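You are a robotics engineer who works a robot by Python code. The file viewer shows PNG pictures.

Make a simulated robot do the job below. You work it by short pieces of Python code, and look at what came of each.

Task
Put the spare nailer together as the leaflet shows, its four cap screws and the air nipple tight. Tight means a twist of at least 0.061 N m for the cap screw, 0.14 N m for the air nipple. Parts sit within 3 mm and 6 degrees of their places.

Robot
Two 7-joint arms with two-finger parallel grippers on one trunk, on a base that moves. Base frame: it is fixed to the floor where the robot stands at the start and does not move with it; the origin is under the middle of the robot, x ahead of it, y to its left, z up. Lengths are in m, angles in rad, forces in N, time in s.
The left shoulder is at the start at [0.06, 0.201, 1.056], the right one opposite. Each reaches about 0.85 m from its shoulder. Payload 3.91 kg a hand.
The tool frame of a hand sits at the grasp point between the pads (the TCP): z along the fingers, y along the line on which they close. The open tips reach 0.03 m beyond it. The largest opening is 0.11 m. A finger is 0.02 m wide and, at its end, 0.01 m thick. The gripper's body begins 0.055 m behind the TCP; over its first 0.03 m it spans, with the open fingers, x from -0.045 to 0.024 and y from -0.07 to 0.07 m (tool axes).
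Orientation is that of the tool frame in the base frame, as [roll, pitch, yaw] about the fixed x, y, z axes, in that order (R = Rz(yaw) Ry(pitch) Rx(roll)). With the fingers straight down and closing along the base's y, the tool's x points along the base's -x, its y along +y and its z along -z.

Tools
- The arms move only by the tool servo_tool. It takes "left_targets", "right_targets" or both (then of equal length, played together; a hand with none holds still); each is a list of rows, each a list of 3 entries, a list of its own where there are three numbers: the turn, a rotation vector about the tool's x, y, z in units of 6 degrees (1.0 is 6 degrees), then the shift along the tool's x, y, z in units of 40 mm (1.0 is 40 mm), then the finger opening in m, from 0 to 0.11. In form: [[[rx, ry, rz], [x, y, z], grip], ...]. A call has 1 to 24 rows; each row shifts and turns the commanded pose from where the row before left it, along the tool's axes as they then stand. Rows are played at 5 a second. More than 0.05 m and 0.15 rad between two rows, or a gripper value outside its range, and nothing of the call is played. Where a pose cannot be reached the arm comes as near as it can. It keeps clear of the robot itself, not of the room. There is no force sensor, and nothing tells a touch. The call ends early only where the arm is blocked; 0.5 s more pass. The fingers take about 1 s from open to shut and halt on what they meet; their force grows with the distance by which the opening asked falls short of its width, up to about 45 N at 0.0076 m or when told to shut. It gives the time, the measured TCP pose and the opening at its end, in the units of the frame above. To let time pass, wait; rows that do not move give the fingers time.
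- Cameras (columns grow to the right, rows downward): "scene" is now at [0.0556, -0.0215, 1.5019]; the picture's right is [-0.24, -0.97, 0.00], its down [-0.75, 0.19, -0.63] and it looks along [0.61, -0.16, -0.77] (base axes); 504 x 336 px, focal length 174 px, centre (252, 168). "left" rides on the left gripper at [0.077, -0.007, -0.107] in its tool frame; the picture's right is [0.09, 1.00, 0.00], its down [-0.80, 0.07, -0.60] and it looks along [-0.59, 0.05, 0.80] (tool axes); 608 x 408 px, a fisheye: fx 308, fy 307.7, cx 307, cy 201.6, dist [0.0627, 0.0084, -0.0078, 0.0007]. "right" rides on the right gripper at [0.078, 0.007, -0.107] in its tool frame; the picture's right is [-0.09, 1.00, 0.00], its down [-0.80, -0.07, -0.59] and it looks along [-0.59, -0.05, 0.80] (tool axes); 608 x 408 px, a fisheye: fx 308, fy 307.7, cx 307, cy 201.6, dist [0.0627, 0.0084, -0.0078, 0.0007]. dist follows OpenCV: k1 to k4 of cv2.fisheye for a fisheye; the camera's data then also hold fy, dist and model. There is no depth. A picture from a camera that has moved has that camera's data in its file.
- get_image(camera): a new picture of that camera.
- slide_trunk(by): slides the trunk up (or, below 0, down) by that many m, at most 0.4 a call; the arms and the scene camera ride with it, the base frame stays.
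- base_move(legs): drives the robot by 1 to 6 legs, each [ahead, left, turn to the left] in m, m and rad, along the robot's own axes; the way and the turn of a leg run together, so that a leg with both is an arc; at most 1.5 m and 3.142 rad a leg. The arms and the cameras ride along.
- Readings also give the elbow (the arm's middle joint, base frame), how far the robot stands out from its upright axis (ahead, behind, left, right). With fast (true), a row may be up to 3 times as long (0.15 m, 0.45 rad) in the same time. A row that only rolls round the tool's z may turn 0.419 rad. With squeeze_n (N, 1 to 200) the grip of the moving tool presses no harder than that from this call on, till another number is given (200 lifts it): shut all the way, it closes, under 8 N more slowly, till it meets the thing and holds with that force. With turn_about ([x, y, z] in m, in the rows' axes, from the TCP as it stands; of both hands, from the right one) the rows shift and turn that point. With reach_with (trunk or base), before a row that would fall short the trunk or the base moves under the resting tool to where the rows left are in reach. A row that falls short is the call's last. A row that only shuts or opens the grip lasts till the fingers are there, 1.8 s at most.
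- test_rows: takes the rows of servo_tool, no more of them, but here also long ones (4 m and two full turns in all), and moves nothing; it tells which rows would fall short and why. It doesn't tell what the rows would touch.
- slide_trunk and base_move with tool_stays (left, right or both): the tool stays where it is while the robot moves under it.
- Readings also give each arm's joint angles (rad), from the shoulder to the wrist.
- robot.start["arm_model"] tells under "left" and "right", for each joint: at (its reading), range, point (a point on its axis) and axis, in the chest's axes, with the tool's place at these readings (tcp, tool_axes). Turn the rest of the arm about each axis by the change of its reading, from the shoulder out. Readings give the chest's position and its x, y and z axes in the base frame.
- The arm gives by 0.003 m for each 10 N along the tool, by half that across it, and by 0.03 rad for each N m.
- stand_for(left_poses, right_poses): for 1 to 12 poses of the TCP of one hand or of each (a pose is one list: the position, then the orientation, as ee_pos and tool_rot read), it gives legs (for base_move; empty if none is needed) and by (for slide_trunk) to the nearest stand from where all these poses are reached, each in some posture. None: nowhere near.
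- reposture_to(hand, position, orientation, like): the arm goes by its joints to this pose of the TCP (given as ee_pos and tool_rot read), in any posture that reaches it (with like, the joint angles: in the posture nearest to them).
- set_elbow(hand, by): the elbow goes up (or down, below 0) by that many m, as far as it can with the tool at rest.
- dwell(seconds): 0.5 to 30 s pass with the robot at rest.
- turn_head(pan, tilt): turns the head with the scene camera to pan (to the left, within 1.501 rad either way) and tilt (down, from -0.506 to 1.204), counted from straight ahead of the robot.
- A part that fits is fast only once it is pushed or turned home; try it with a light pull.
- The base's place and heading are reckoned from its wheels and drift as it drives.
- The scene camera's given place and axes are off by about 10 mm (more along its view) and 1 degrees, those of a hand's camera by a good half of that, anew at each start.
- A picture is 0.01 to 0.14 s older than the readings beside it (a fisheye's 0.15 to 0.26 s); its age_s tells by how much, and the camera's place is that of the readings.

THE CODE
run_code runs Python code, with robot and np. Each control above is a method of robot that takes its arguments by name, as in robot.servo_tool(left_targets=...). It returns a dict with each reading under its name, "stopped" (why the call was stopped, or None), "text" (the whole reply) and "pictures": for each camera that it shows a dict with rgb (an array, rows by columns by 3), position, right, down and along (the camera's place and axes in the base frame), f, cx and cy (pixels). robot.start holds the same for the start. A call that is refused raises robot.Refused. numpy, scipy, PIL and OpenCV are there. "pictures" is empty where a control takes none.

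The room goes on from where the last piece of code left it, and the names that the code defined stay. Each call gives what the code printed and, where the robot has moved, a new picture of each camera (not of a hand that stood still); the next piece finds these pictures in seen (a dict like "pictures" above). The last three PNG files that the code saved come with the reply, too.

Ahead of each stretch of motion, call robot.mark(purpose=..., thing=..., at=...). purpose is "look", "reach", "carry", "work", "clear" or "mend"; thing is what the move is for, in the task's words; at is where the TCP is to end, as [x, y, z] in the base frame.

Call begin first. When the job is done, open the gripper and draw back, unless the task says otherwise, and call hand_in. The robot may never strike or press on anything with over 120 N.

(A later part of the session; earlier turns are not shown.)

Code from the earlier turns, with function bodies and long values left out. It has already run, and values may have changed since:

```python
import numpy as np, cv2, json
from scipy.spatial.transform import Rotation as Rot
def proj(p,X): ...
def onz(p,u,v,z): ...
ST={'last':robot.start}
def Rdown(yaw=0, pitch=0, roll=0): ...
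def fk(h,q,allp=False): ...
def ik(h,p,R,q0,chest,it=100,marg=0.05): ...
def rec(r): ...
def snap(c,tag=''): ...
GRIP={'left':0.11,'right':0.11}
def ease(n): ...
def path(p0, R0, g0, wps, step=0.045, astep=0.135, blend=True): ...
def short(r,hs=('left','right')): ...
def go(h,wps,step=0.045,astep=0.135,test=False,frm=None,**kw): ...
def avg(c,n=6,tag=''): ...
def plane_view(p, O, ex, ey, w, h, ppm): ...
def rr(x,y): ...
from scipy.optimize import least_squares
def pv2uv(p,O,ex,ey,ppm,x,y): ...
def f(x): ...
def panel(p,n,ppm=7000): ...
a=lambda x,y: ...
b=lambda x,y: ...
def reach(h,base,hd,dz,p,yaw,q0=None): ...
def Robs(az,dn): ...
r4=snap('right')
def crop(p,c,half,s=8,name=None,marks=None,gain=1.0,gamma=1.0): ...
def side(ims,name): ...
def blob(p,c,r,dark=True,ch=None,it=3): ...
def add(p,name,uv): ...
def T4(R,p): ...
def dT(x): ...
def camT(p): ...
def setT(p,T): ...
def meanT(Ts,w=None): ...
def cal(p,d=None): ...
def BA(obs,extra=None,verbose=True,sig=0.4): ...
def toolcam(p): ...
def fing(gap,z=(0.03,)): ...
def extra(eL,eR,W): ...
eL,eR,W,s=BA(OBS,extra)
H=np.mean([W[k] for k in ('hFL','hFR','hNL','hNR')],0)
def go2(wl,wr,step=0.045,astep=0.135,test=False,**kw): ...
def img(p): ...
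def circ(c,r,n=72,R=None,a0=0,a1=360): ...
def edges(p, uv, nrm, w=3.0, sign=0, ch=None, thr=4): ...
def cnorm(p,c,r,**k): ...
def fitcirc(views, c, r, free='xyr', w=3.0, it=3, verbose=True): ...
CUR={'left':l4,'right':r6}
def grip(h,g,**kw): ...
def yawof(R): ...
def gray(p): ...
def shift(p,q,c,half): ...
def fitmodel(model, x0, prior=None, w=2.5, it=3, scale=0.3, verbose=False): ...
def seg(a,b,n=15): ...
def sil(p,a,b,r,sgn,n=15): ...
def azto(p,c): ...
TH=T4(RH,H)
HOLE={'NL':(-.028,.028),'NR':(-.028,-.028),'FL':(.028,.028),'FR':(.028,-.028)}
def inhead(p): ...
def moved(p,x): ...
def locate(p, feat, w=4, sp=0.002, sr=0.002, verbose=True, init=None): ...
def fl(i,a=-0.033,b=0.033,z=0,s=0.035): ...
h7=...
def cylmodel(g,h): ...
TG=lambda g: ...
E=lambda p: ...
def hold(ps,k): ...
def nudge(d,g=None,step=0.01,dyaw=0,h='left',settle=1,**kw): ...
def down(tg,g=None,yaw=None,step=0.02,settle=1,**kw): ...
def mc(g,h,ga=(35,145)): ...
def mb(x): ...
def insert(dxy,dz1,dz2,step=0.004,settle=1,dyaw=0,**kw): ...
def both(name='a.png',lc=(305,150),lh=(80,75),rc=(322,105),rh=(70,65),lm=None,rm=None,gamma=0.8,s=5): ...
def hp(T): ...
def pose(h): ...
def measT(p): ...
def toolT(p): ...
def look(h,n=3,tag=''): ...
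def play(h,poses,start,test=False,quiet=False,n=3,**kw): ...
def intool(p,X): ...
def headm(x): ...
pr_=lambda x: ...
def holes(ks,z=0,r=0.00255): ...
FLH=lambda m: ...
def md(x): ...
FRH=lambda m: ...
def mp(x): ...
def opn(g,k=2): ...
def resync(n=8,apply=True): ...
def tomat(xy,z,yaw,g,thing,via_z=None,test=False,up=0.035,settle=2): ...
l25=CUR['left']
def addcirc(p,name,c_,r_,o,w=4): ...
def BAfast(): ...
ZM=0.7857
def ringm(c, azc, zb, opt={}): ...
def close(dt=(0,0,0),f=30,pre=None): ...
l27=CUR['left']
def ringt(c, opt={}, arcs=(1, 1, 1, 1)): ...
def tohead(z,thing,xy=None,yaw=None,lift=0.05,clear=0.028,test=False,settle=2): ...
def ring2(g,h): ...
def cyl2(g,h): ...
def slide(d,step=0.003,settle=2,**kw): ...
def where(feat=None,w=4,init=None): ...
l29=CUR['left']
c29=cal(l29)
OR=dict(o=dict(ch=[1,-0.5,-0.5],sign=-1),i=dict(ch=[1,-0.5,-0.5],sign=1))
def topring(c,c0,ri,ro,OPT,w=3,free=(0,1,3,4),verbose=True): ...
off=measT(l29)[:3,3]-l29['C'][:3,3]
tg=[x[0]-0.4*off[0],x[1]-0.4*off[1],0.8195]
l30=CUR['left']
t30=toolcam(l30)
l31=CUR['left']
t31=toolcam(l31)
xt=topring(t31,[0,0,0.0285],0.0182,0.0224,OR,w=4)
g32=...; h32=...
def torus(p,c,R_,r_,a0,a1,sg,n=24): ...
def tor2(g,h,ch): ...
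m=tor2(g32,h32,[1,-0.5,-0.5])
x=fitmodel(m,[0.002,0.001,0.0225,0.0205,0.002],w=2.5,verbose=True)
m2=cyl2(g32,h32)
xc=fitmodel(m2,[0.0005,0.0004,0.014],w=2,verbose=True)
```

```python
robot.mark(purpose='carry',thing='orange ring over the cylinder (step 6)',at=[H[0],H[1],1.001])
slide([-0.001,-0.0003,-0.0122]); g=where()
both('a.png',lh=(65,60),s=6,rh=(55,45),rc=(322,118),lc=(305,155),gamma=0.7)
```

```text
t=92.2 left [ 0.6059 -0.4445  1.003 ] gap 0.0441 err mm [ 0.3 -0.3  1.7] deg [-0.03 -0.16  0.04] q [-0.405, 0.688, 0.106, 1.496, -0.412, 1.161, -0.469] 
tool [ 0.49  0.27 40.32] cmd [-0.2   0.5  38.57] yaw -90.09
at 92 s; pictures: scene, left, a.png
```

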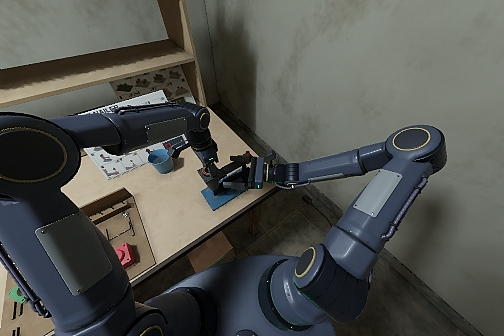

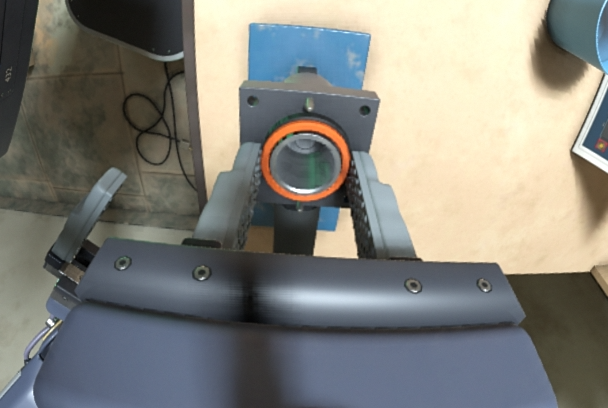

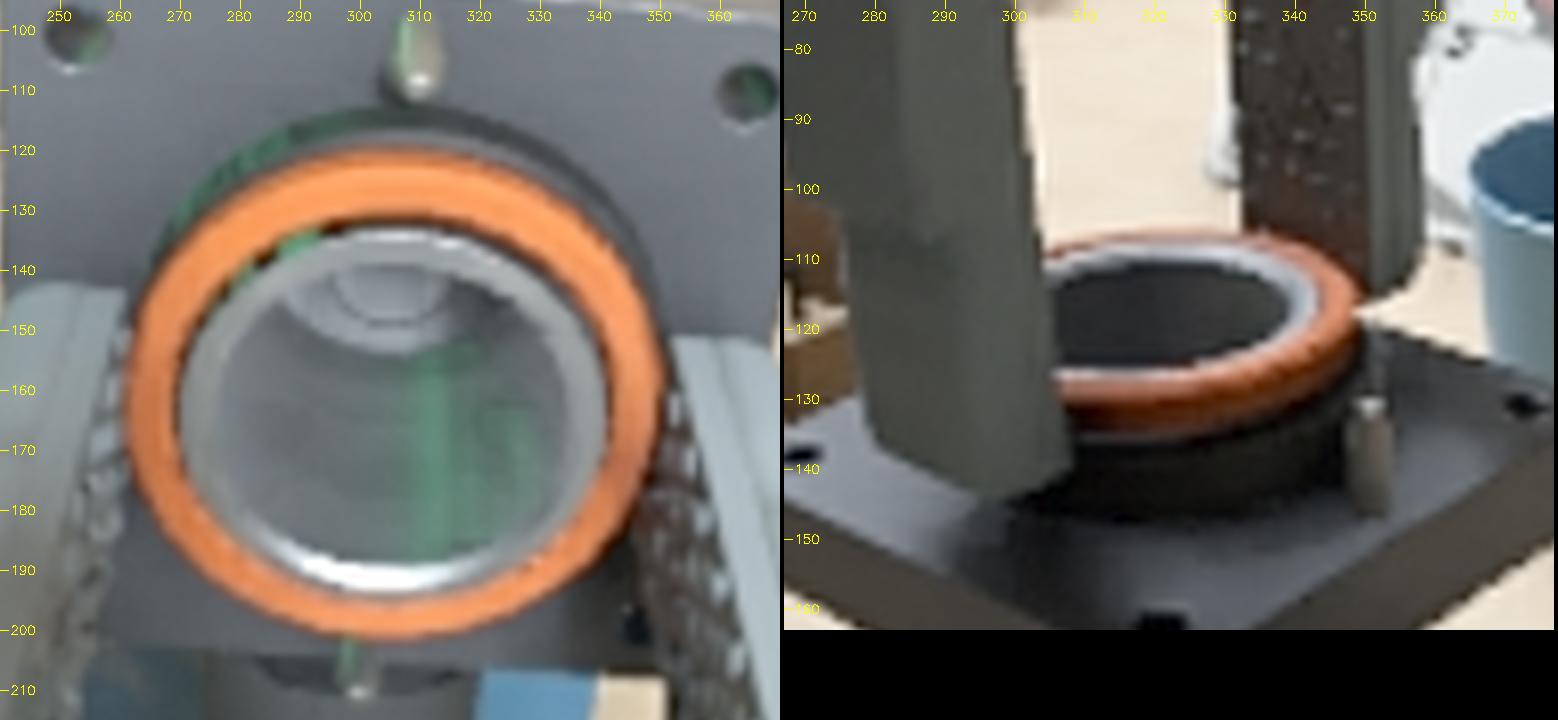

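```python
p,R=pose('left'); p1=p+[0,0,-0.002]
play('left',[(p1,R,0.0),(p1,R,0.056),(p1,R,0.056)],(p,R)); look('right')
both('b.png',lh=(65,60),s=6,rh=(55,45),rc=(322,122),lc=(305,158),gamma=0.7)
side([crop(l25,(540,90),(68,85),5),crop(l27,(550,100),(58,85),5),crop(r4,(274,122),(30,25),12)],'c.png')
```

```text
t=93.1 left [ 0.6057 -0.4444  0.9993] gap 0.0561 err mm [ 0.1 -0.2 -0. ] deg [-0.01 -0.23  0.11] q [-0.405, 0.693, 0.105, 1.497, -0.414, 1.155, -0.466]
at 93 s; pictures: scene, left, b.png, c.png
```

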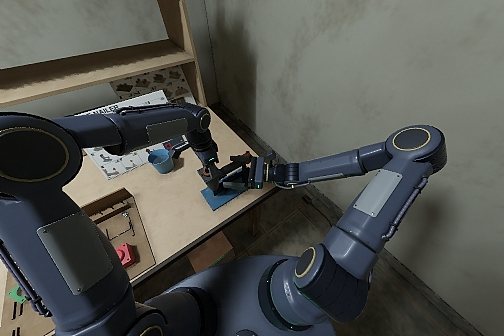

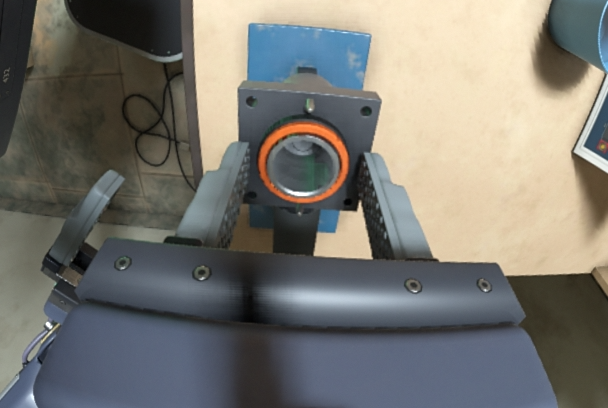

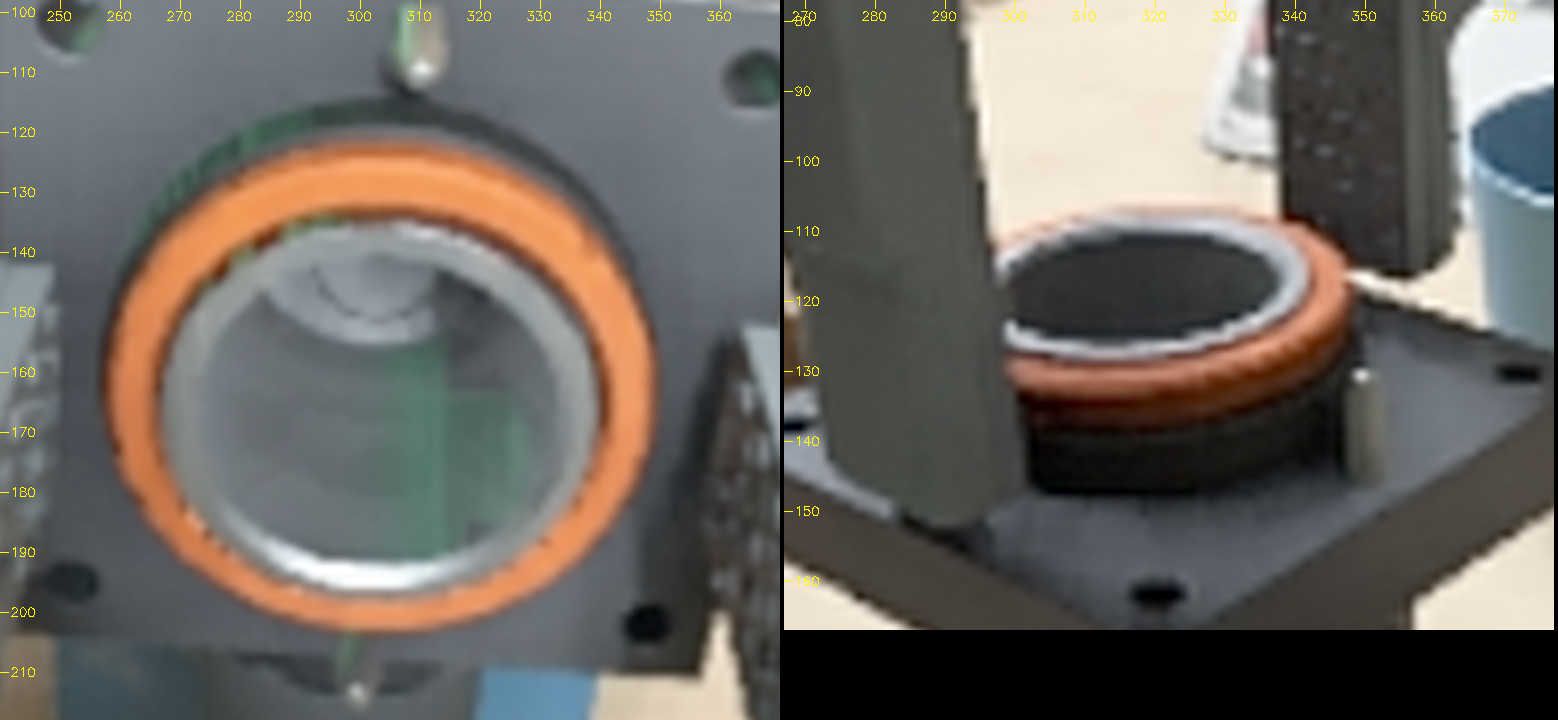

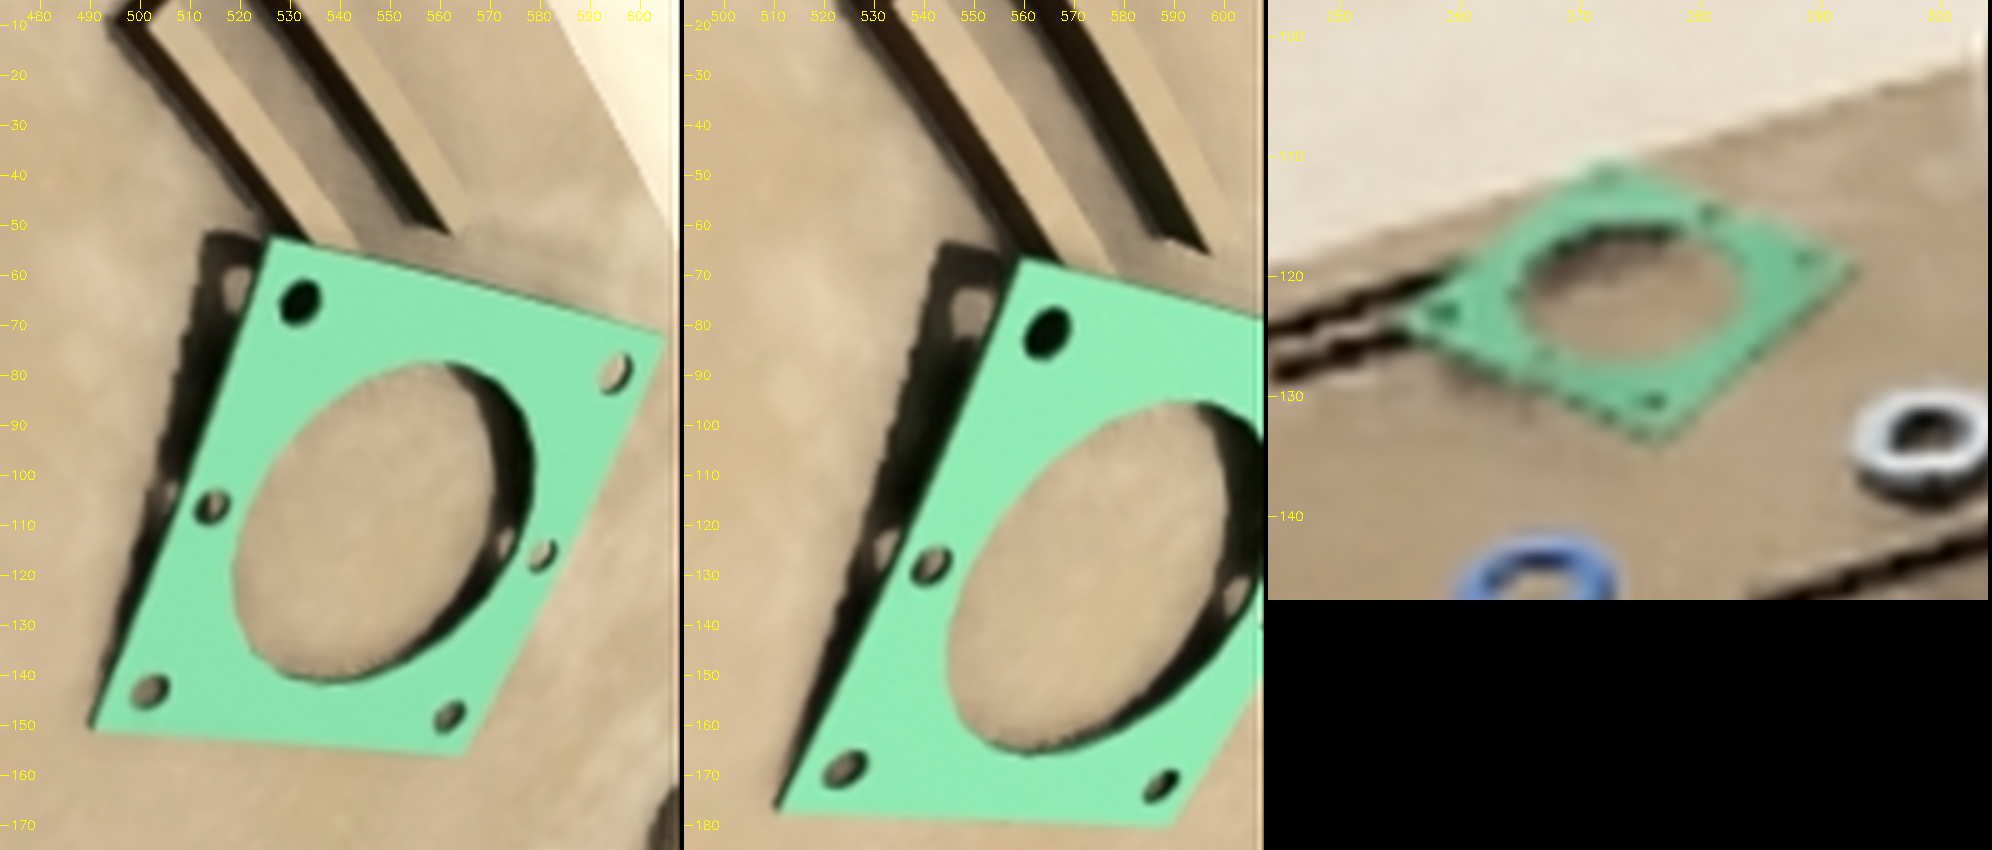

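```python
G=dict(ch=[-1,1.5,-0.5],sign=-1); Gi=dict(ch=[-1,1.5,-0.5],sign=1)
def gask(p,T,s,rc,sides='NFLR',hs=('NL','NR','FL','FR','L','R'),big=[(0,355)],vis=None,rs=(0.0029,0.0023)):
    tf=lambda X:X@T[:3,:3].T+T[:3,3]; out=[]
    for k in sides: out.append((p,tf(fl(k,-0.032,0.032,s=s)),dict(ctr=T[:3,3],**G)))
    for k in hs:
        c=np.array([*HOLE[k],0]) if len(k)==2 else np.array([0,0.03*(1 if k=='L' else -1),0])
        out.append((p,tf(circ(c,rs[0] if len(k)==2 else rs[1],16)),dict(ctr=tf(c),**Gi)))
    for a0,a1 in big: out.append((p,tf(circ([0,0,0],rc,int((a1-a0)/7),a0=a0,a1=a1)),dict(ctr=T[:3,3],**Gi)))
    return out
def PT(x): return T4(Rot.from_euler('xyz',x[3:6]).as_matrix(),x[:3])
c25,c27,c29=cal(l25),cal(l27),cal(l29)
uvs={'a':(532,65.5),'b':(502,143.5),'c':(562,148),'d':(595,79.5),'p':(514.4,106.5),'q':(580.4,116)}
loc={'a':(0.028,0.028),'b':(-0.028,0.028),'c':(-0.028,-0.028),'d':(0.028,-0.028),'p':(0,0.03),'q':(0,-0.03)}
f=lambda x:np.concatenate([proj(c25,(PT(x)@[*loc[k],0,1])[:3])-uvs[k] for k in uvs]+[(x[:3]-W['gasket'])/0.003])
s=least_squares(f,np.r_[W['gasket'],0,0,1.1]); print(s.x,np.degrees(s.x[3:]),np.abs(s.fun).max())
m=lambda x:gask(c25,PT(x),x[6],x[7])
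x=fitmodel(m,np.r_[s.x,0.035,0.0245],lambda x:np.r_[(x[:3]-W['gasket'])/0.002],verbose=True); print(x,np.degrees(x[3:6])); TGK=PT(x); gs,grc=x[6:8]
print('corners',[np.round((TGK@[a*gs,b*gs,0,1])[:3],4) for a in (1,-1) for b in (1,-1)],'normal',TGK[:3,2])
side([crop(l25,(540,100),(68,70),6,marks=[proj(p,X) for p,X,o in m(x)]),crop(l29,(450,200),(68,70),6,marks=[proj(c29,X) for p,X,o in m(x)])],'c.png')
print('rail ends',onz(c25,546,56,ZM+0.006),onz(c25,571,55,ZM+0.006),onz(c25,562,52,ZM))
```

```text
[ 0.6549  0.2223  0.793   0.0057 -0.1311  2.1962] [  0.3288  -7.5125 125.8342] 0.3717446642774273
  curves (n, median px): [(15, 0.03), (15, 0.08), (15, 0.06), (15, 0.06), (16, 0.34), (16, 0.42), (16, 0.35), (16, 0.17), (16, 0.07), (16, 0.09), (50, 0.12)]
[ 0.6563  0.2226  0.7915 -0.0024 -0.1322  2.1953  0.0352  0.0244] [ -0.1349  -7.5763 125.783 ]
corners [array([0.6073, 0.2304, 0.796 ]), array([0.6644, 0.2715, 0.7962]), array([0.6481, 0.1738, 0.7867]), array([0.7052, 0.2149, 0.7869])] normal [ 0.0752 -0.1083  0.9913]
rail ends [0.6225 0.2413 0.7917] [0.6362 0.2564 0.7917] [0.6341 0.2548 0.7857]
at 93 s; pictures: c.png
```

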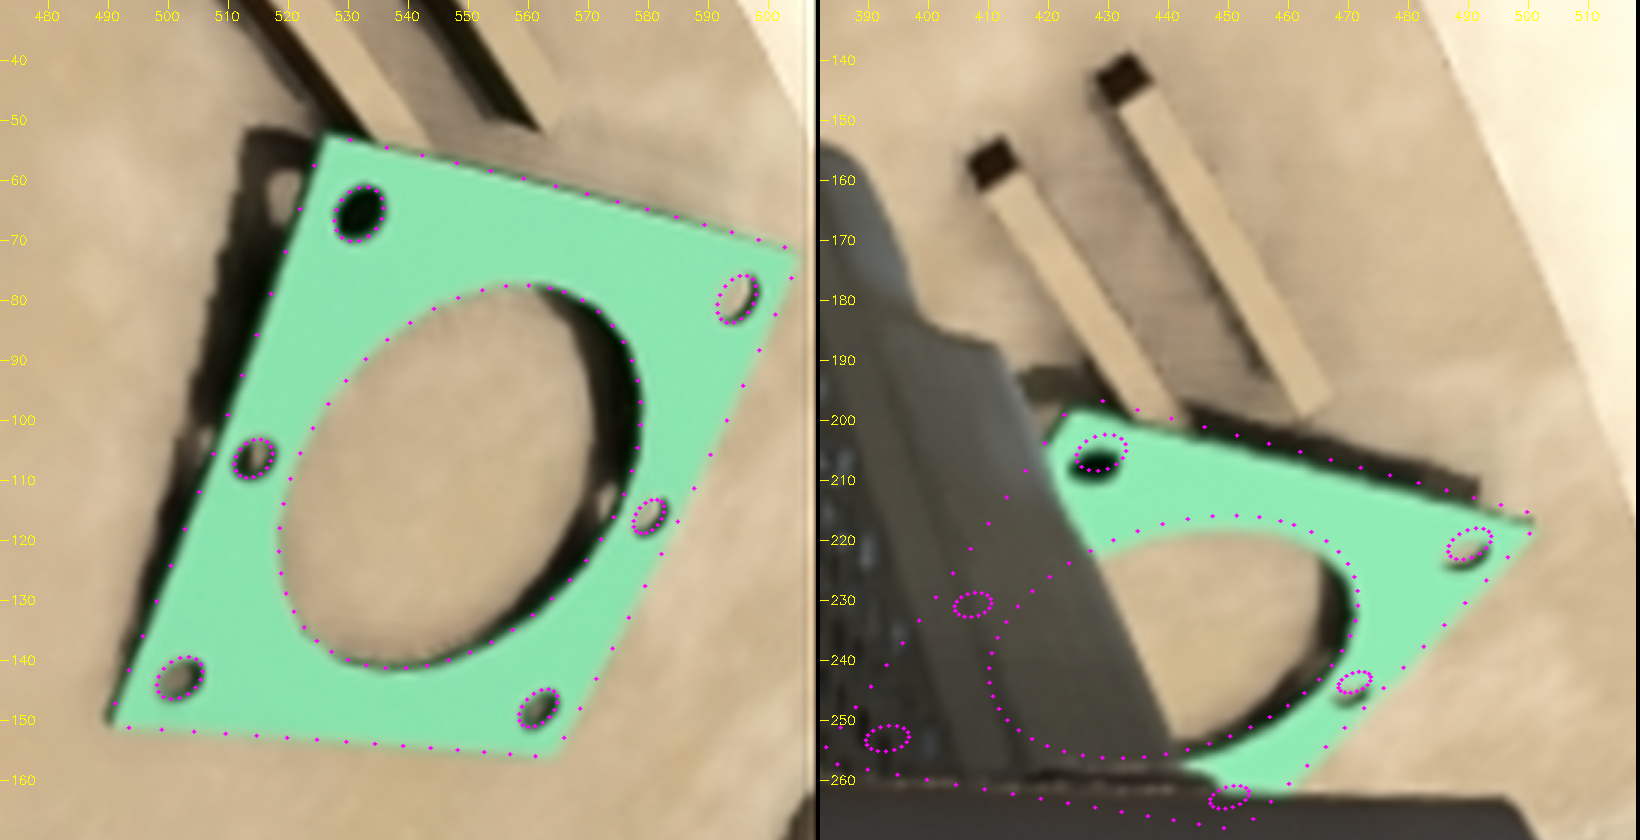

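```python
def grip_from(T,zt):
    # tool pose for a plate with pose T: tool x = plate x, tool z = -plate z
    R=T[:3,:3]@np.diag([1.,-1,-1]); return T[:3,3]-R[:,2]*zt,R
TG1=TGK.copy(); TG1[:3,3]=[0.6553,0.2218,0.7925]
pg,Rg=grip_from(TG1,0.0285); print(pg,yawof(Rg),Rg[:,2])
ph=pg-Rg[:,2]*0.028
p,R=pose('left'); d=(ph-p)[:2]; d/=np.linalg.norm(d)
wps=[(p+[0,0,0.035],R,0.056,0.025),(np.r_[p[:2]+d*0.1,p[2]+0.05],Rdown(-82),0.086),(np.r_[ph[:2]-d*0.04,0.92],Rg,0.086),(ph,Rg,0.086,0.035)]
go('left',wps,test=True)
robot.mark(purpose='reach',thing='green gasket (step 7)',at=[float(v) for v in pg])
play('left',hold(path(p,R,0.056,wps),2),(p,R))
l33=CUR['left']; c33=cal(l33); r33=look('right',4)
m=lambda x:gask(c33,PT(x),0.0352,0.0244,sides='F',hs=('FL','FR','L','R'),big=[(0,355)])+gask(c33,PT(x),0.0352,0.0244,sides='N',hs=(),big=[])
x0=np.r_[TG1[:3,3],Rot.from_matrix(TG1[:3,:3]).as_euler('xyz')]
x=fitmodel(m,x0,lambda x:np.r_[(x[:3]-x0[:3])/0.003,(x[3:]-x0[3:])/0.02],w=5,it=4,verbose=True); print(x,np.degrees(x[3:6]))
side([crop(l33,(305,150),(90,75),6,marks=[proj(p,X) for p,X,o in m(x)]),crop(r33,(322,135),(70,50),6,gamma=0.6)],'a.png')
```

```text
[0.6574 0.2187 0.8208] -54.217016393139026 [-0.0752  0.1083 -0.9913]
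20 every row is in reach
t=98.3 left [0.6587 0.2138 0.8464] gap 0.0866 err mm [-0.9 -1.9 -2.1] deg [ 0.01 -0.01 -0.02] q [0.82, 0.651, -0.349, 1.37, -0.12, 0.833, -1.546] 
  curves (n, median px): [(15, 0.17), (16, 0.1), (16, 0.15), (16, 0.11), (16, 0.11), (50, 0.15), (15, 0.15)]
[ 0.6546  0.2219  0.7928  0.0036 -0.1326  2.1954] [  0.2056  -7.5989 125.7886]
at 98 s; pictures: scene, left, a.png
```

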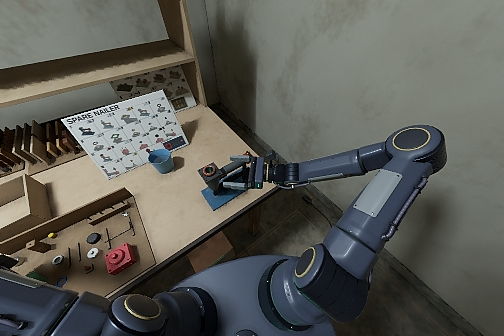

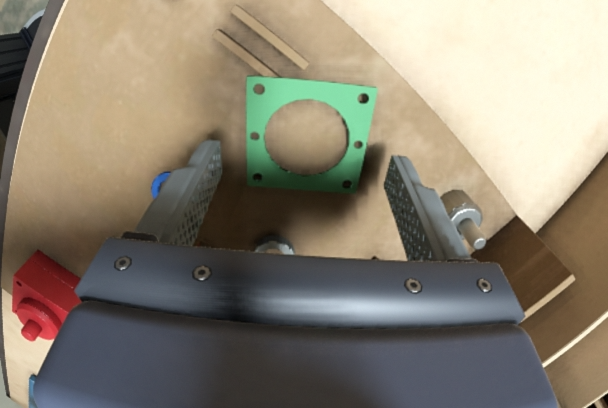

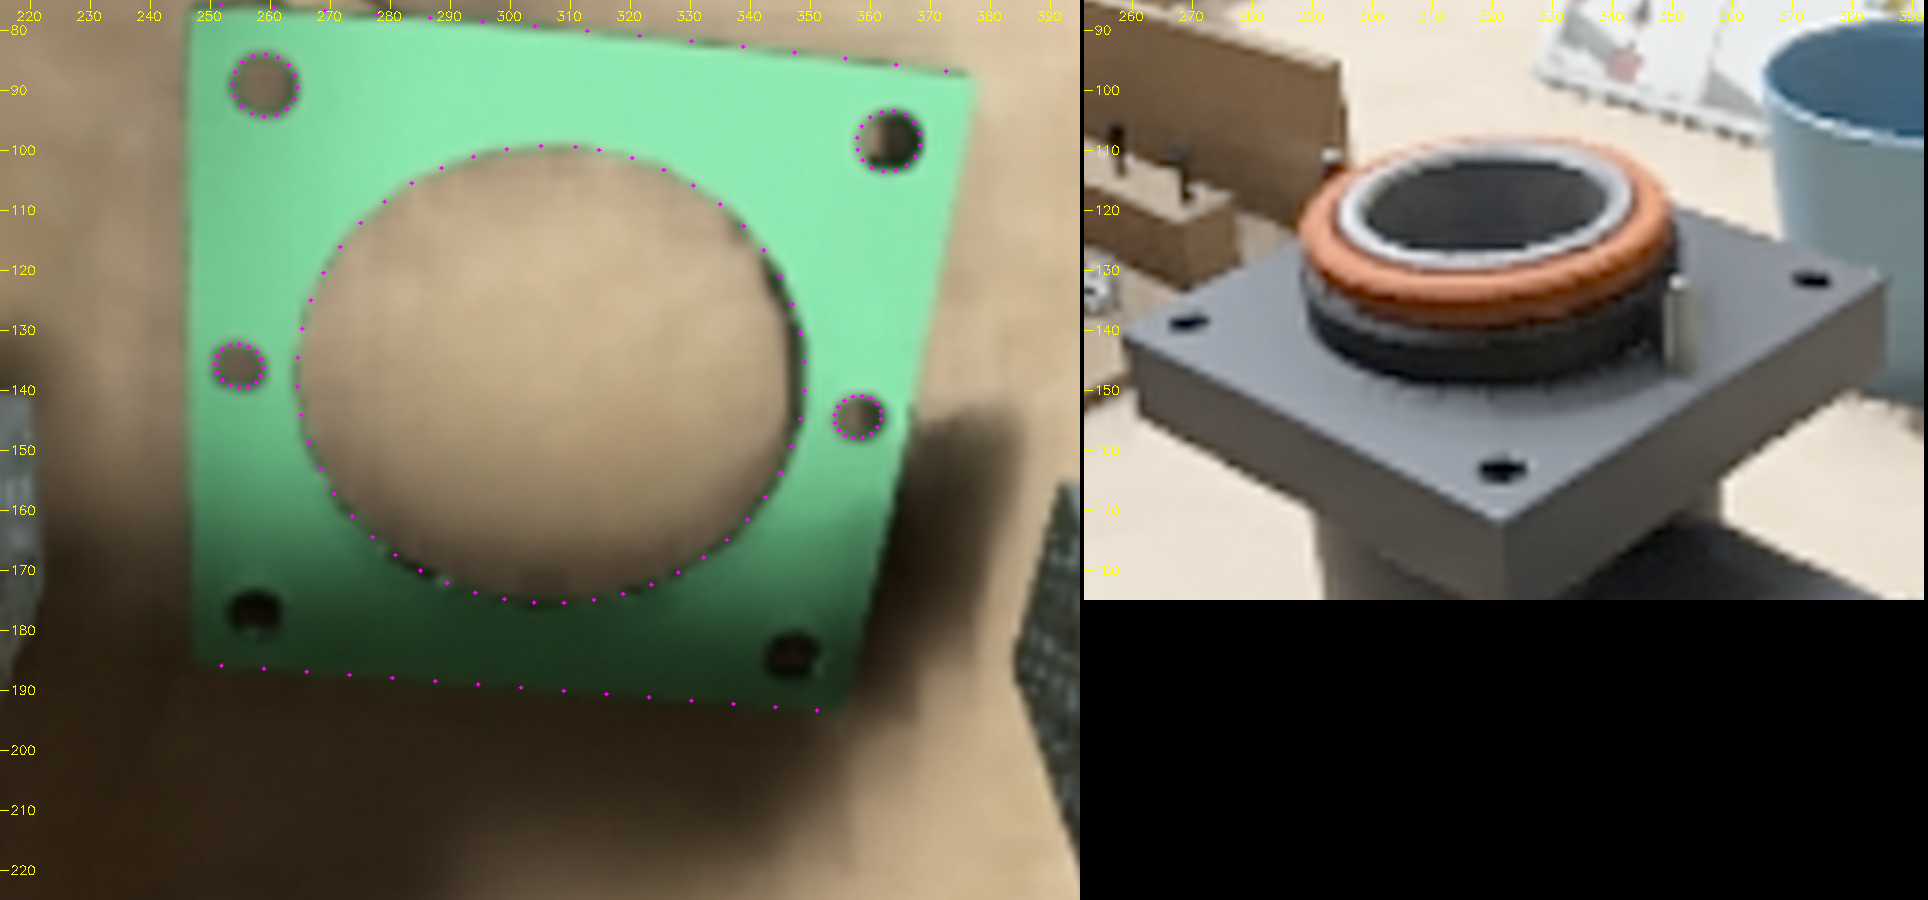

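```python
def gask_tool(p,x0=None,w=4,**k):
    t=toolcam(p); F=np.diag([1.,-1,-1,1])
    m=lambda x:gask(t,PT(x)@F,0.0352,0.0244,**k)
    x=fitmodel(m,x0,lambda x:np.r_[(x[:3]-x0[:3])/0.004,(x[3:]-x0[3:])/0.03],w=w,it=4,verbose=True); print('gasket in tool mm',np.round(x[:3]*1e3,2),'deg',np.round(np.degrees(x[3:]),2)); return x,m
Tt=np.linalg.inv(toolT(l33))@PT(x)@np.diag([1.,-1,-1,1]); x33=np.r_[Tt[:3,3],Rot.from_matrix(Tt[:3,:3]).as_euler('xyz')]; print(x33)
p,R=pose('left'); p1=p+R@(x33[:3]-[0,0,0.0288])+[0.0005,0.0008,0]
play('left',hold(path(p,R,0.086,[(p1,R,0.080)],0.012),2),(p,R))
l34=CUR['left']
x34,m=gask_tool(l34,np.array([0,0,0.0288,0,0,0]),w=5,sides='FN',hs=('FL','FR','L','R','NL','NR'))
crop(l34,(305,160),(100,75),6,'b.png',marks=[proj(p,X) for p,X,o in m(x34)])
```

```text
[ 0.0013  0.0005  0.0551  0.0062  0.0004 -0.0003]
t=100.0 left [0.6567 0.2204 0.8205] gap 0.0833 err mm [-1.  -0.3 -2.1] deg [-0.08  0.29  0.03] q [0.852, 0.71, -0.339, 1.344, -0.11, 0.799, -1.555] 
  curves (n, median px): [(15, 0.12), (15, 0.11), (16, 0.07), (16, 0.11), (16, 0.17), (16, 0.06), (16, 0.58), (16, 0.55), (50, 0.2)]
gasket in tool mm [-0.5  -0.06 28.83] deg [ 0.1  -0.19 -0.01]
at 100 s; pictures: scene, left, b.png
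```

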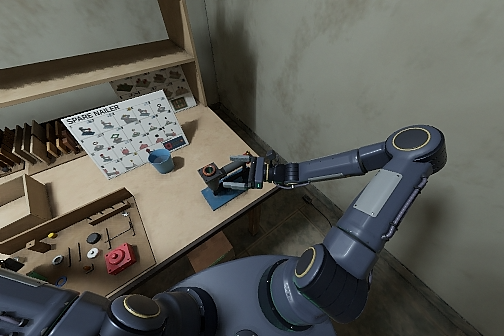

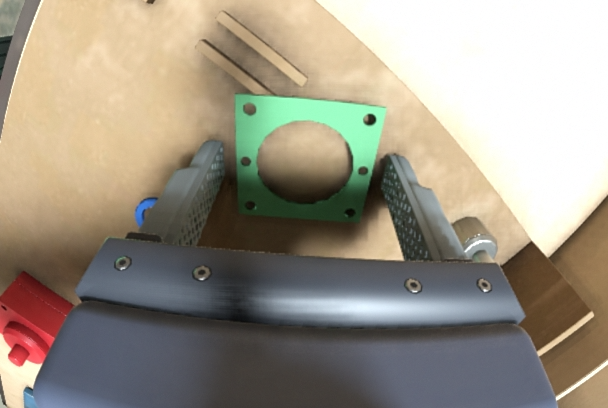

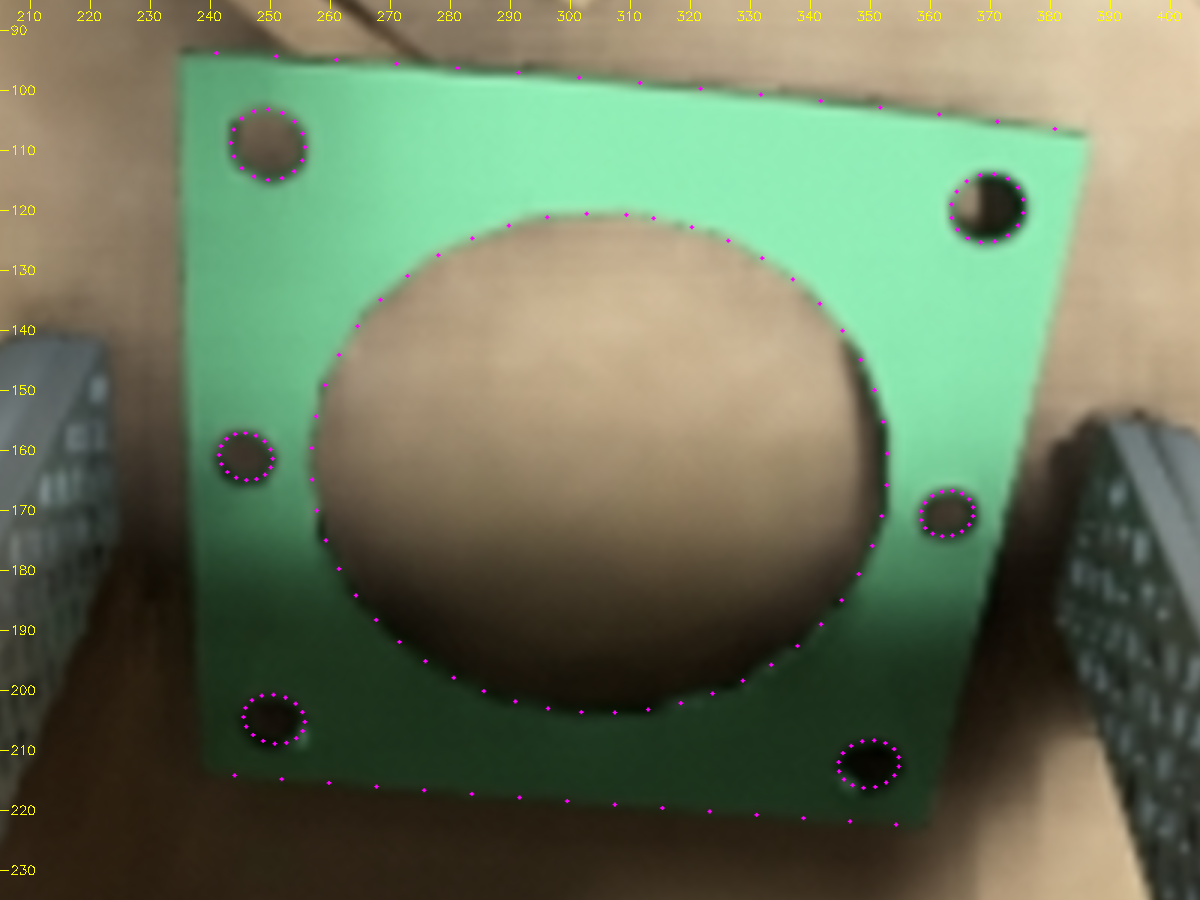

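```python
close((-0.0003,0,0.0009),12)
l35=CUR['left']
x35,m=gask_tool(l35,np.array([0,0,0.028,0,0,0]),w=4,sides='FN',hs=('FL','FR','L','R','NL','NR'))
crop(l35,(305,160),(100,75),5,'b.png',marks=[proj(p,X) for p,X,o in m(x35)])
```

```text
t=101.5 left [0.6565 0.2194 0.8209] gap 0.0692 err mm [-1.3 -1.2 -0.8] deg [-0.14  0.14  0.15] q [0.853, 0.709, -0.337, 1.347, -0.108, 0.798, -1.557] 
  curves (n, median px): [(15, 0.08), (15, 0.16), (16, 0.11), (16, 0.18), (16, 0.11), (16, 0.27), (16, 0.45), (16, 0.67), (50, 0.22)]
gasket in tool mm [-0.19  0.09 28.54] deg [-0.94 -0.35  0.13]
at 102 s; pictures: scene, left, b.png
```

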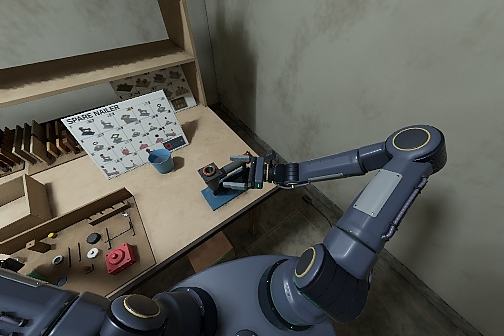

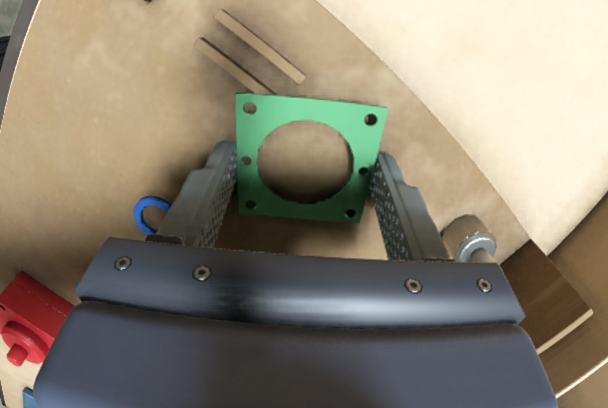

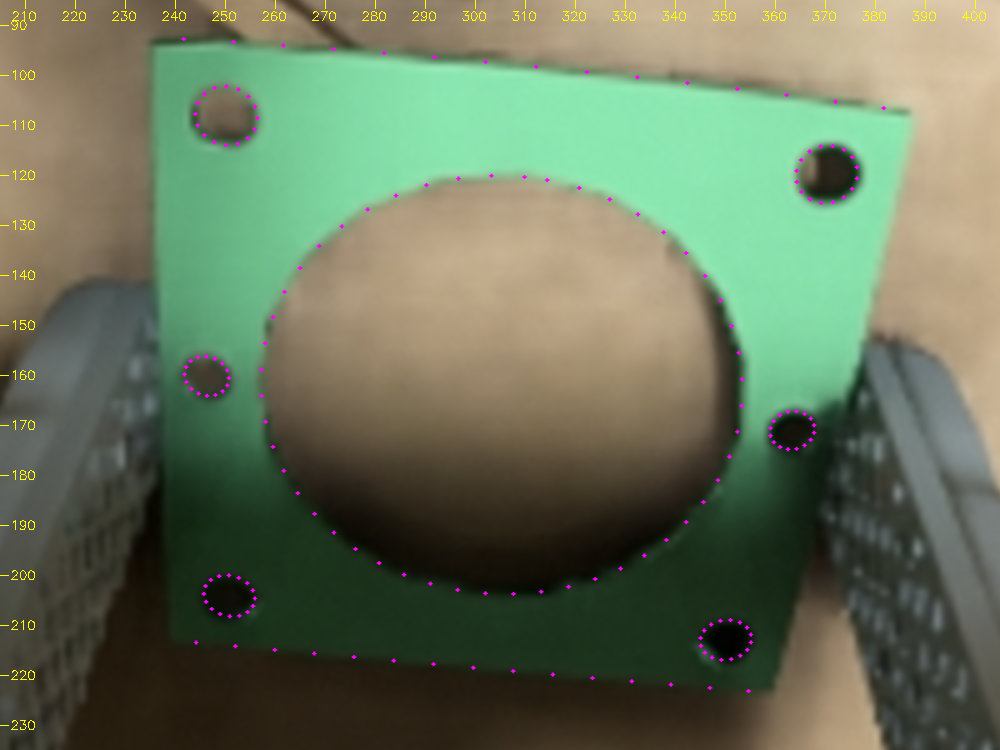

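```python
Rt=Rdown(1.35)@Rot.from_euler('xyz',x35[3:]*[0.8,0.8,1]).as_matrix().T
def tohead2(tg,Rt,thing,lift=0.05,clear=0.028,test=False,settle=2,last=0.012):
    p,R=pose('left'); g=GRIP['left']; tg=np.array(tg); xy=tg[:2]; z=tg[2]; d=xy-p[:2]; d/=np.linalg.norm(d)
    rv=Rot.from_matrix(R.T@Rt).as_rotvec(); S_=lambda f:R@Rot.from_rotvec(rv*f).as_matrix()
    wps=[(p+[0,0,lift],R,g,0.025),(np.r_[p[:2]+d*0.06,p[2]+lift+0.05],S_(0.12),g),(np.r_[xy-d*0.12,z+clear+0.005],S_(0.9),g),(np.r_[xy-d*0.008,z+clear-0.004],Rt,g,0.035),(tg,Rt,g,last)]
    if test: return go('left',wps,test=True)
    robot.mark(purpose='carry',thing=thing,at=[float(v) for v in tg])
    return play('left',hold(path(p,R,g,wps),settle),(p,R))
tg=(TH@[0,0.0005,0.0505,1])[:3]
tohead2(tg,Rt,'gasket',test=True)
tohead2(tg,Rt,'green gasket (step 7)'); look('right')
l36,r36=CUR['left'],CUR['right']
x36,m=gask_tool(l36,x35,w=3,sides='FN',hs=('FL','FR','L','R','NL','NR'))
both('a.png',lh=(90,75),s=5,rh=(80,55),rc=(322,120),lc=(305,150),gamma=0.7)
```

```text
22 every row is in reach
t=107.0 left [ 0.6052 -0.4459  1.0135] gap 0.0692 err mm [-0.6 -1.7  0.3] deg [-0.1   0.13  0.13] q [-0.595, 0.677, -0.18, 1.478, -0.206, 1.145, 0.955] 
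  curves (n, median px): [(15, 0.15), (15, 0.26), (16, 0.17), (16, 0.16), (8, 1.3), (14, 1.08), (16, 0.16), (16, 0.21), (48, 0.22)]
gasket in tool mm [-0.24  0.21 28.66] deg [-0.41 -0.13  0.01]
at 107 s; pictures: scene, left, a.png
```

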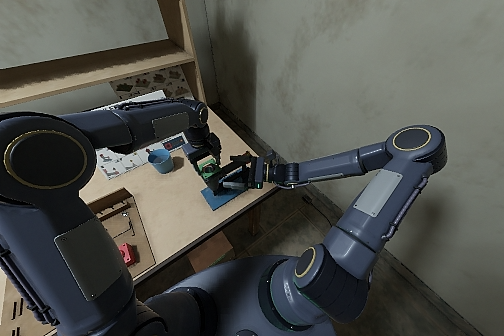

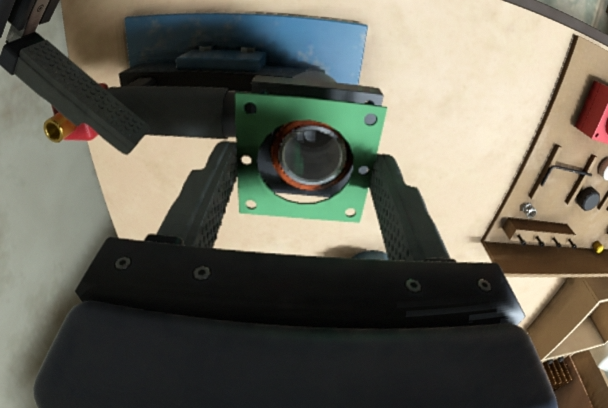

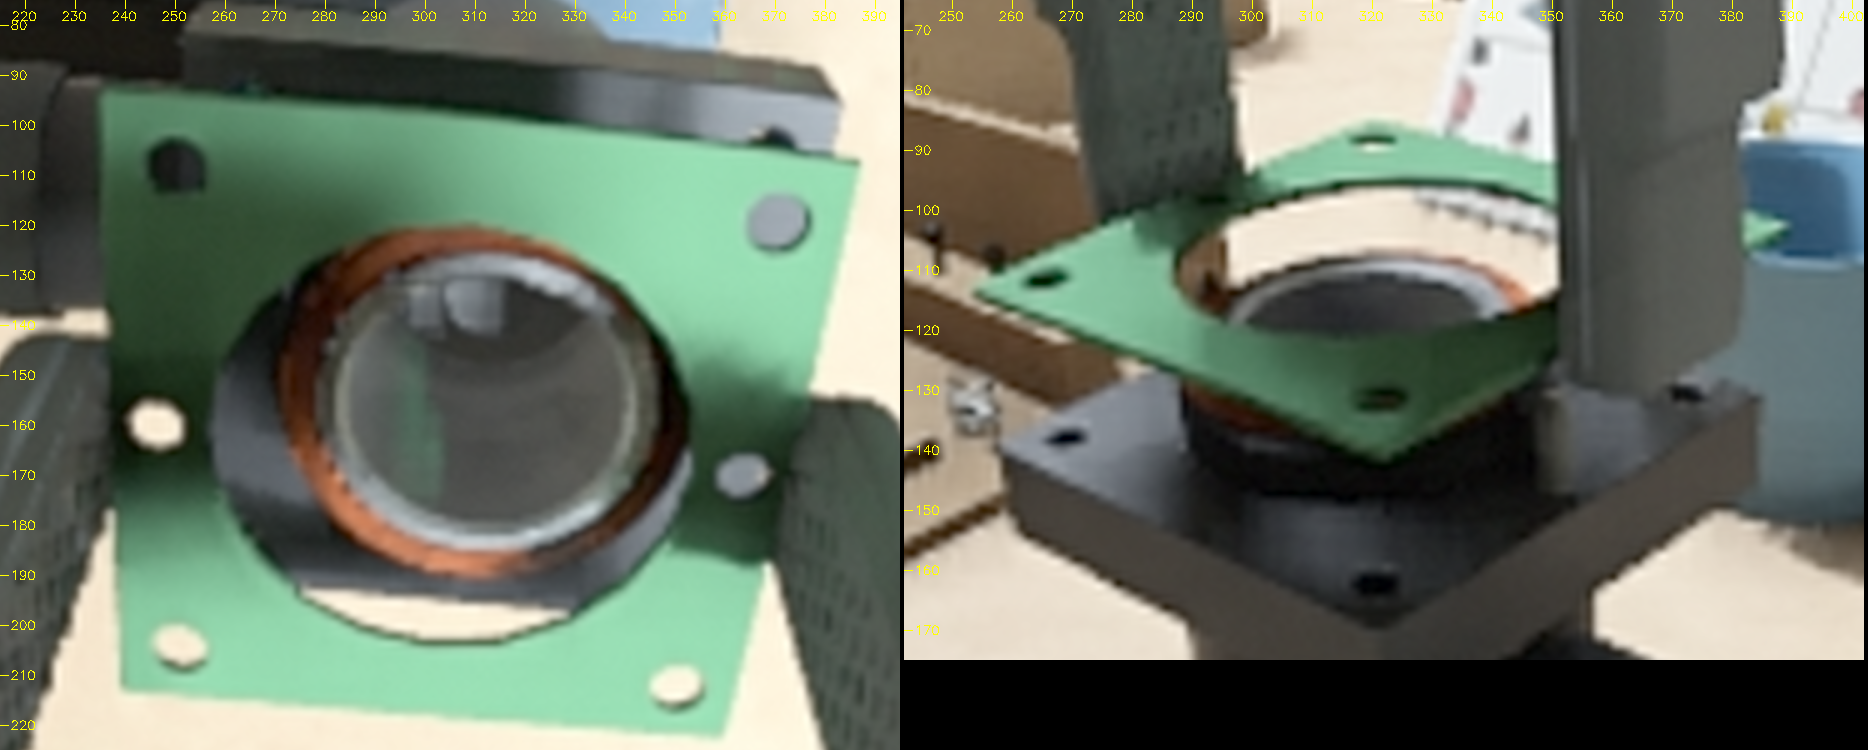

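```python
FRG=lambda m:holes(['NL','NR'])+[(fl('N',-0.033,0.03,s=0.0347),{}),(circ([*HOLE['FR'],0],0.00255,12,a0=150,a1=300),dict(ctr=[*HOLE['FR'],0]))]
h36=locate(r36,FRG,init=h7['dx'],w=3)
q36=inhead(l36)
def jm(q,h):
    def m(x):
        g=moved(q,x[:6]); T=PT(x[6:12]); c=np.r_[x[12:14],0.0137]
        out=gask(g,T,0.0352,0.0244,sides='NF',hs=('NL','NR','FL','FR'))+gask(h,T,0.0352,0.0244,sides='',hs=('NL','NR','FL'),big=[(150,290),(10,130)])
        tf=lambda X:X@T[:3,:3].T+T[:3,3]
        out+=[(h,tf(fl('F',0.0,0.032,s=0.0352)),dict(ctr=T[:3,3],**G)),(h,tf(fl('L',0.012,0.032,s=0.0352)),dict(ctr=T[:3,3],**G)),(h,tf(fl('L',-0.032,-0.012,s=0.0352)),dict(ctr=T[:3,3],**G)),(h,tf(fl('N',s=0.0352,z=-0.001)),dict(ctr=T[:3,3],**G,wt=0.5))]
        out+=[(g,fl('F',-0.012,0.012,s=0.0347),{}),(g,fl('L',-0.034,-0.024,s=0.0347)[::2],{}),(g,fl('N',0.018,0.033,s=0.0347),{}),(g,circ([*HOLE['NL'],0],0.00255,10,a0=110,a1=250),dict(ctr=[*HOLE['NL'],0]))]
        out+=[(g,circ(c,0.0153,40),dict(ctr=c,sign=1)),(g,circ(c,0.0179,40),dict(ctr=c,sign=-1)),(h,circ(c,0.0153,20,a0=-10,a1=100),dict(ctr=c,sign=1)),(h,circ(c,0.0179,20,a0=-10,a1=100),dict(ctr=c,ch=[-0.5,0,1],sign=-1))]
        return out
    return m
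m=jm(q36,h36); x0=np.r_[0,-0.002,0,0,0,0,-0.0005,-0.0033,0.0225,0,0,0,0,0.001]
x=fitmodel(m,x0,lambda x:np.r_[x[:3]/0.003,x[3:6]/0.003,x[12:]/0.001],w=3,it=5,verbose=True); print('cam',x[:3]*1e3,np.degrees(x[3:6]),'gasket',x[6:9]*1e3,np.degrees(x[9:12]),'cyl',x[12:]*1e3)
M=m(x)
both('b.png',lh=(90,75),s=5,rh=(80,55),rc=(322,120),lc=(305,150),gamma=0.7,lm=[proj(p,X) for p,X,o in M if p['cam']=='left'],rm=[proj(p,X) for p,X,o in M if p['cam']=='right'])
```

```text
curves (n, median px): [(24, 0.19), (24, 0.14), (15, 0.11), (12, 0.27)]
  camera shift mm [ 6.1  -3.75 -1.13] deg [0.93 1.95 0.6 ]
  curves (n, median px): [(15, 0.15), (15, 0.12), (16, 0.15), (16, 0.13), (16, 0.19), (16, 0.26), (48, 0.22), (16, 0.24), (16, 0.21), (15, 0.23), (17, 0.13), (17, 0.21), (14, 0.17), (15, 0.12), (15, 0.19), (15, 0.64), (2, 1.33), (5, 0.11), (14, 0.22), (10, 0.49), (36, 1.17), (39, 0.69), (19, 0.81), (0, None)]
cam [ 6.4281 -3.4256  2.3614] [0.2547 2.2178 0.5985] gasket [ 0.767  -2.7609 21.4795] [0.1385 2.5903 0.9174] cyl [-0.3503  0.7743]
at 107 s; pictures: b.png
```

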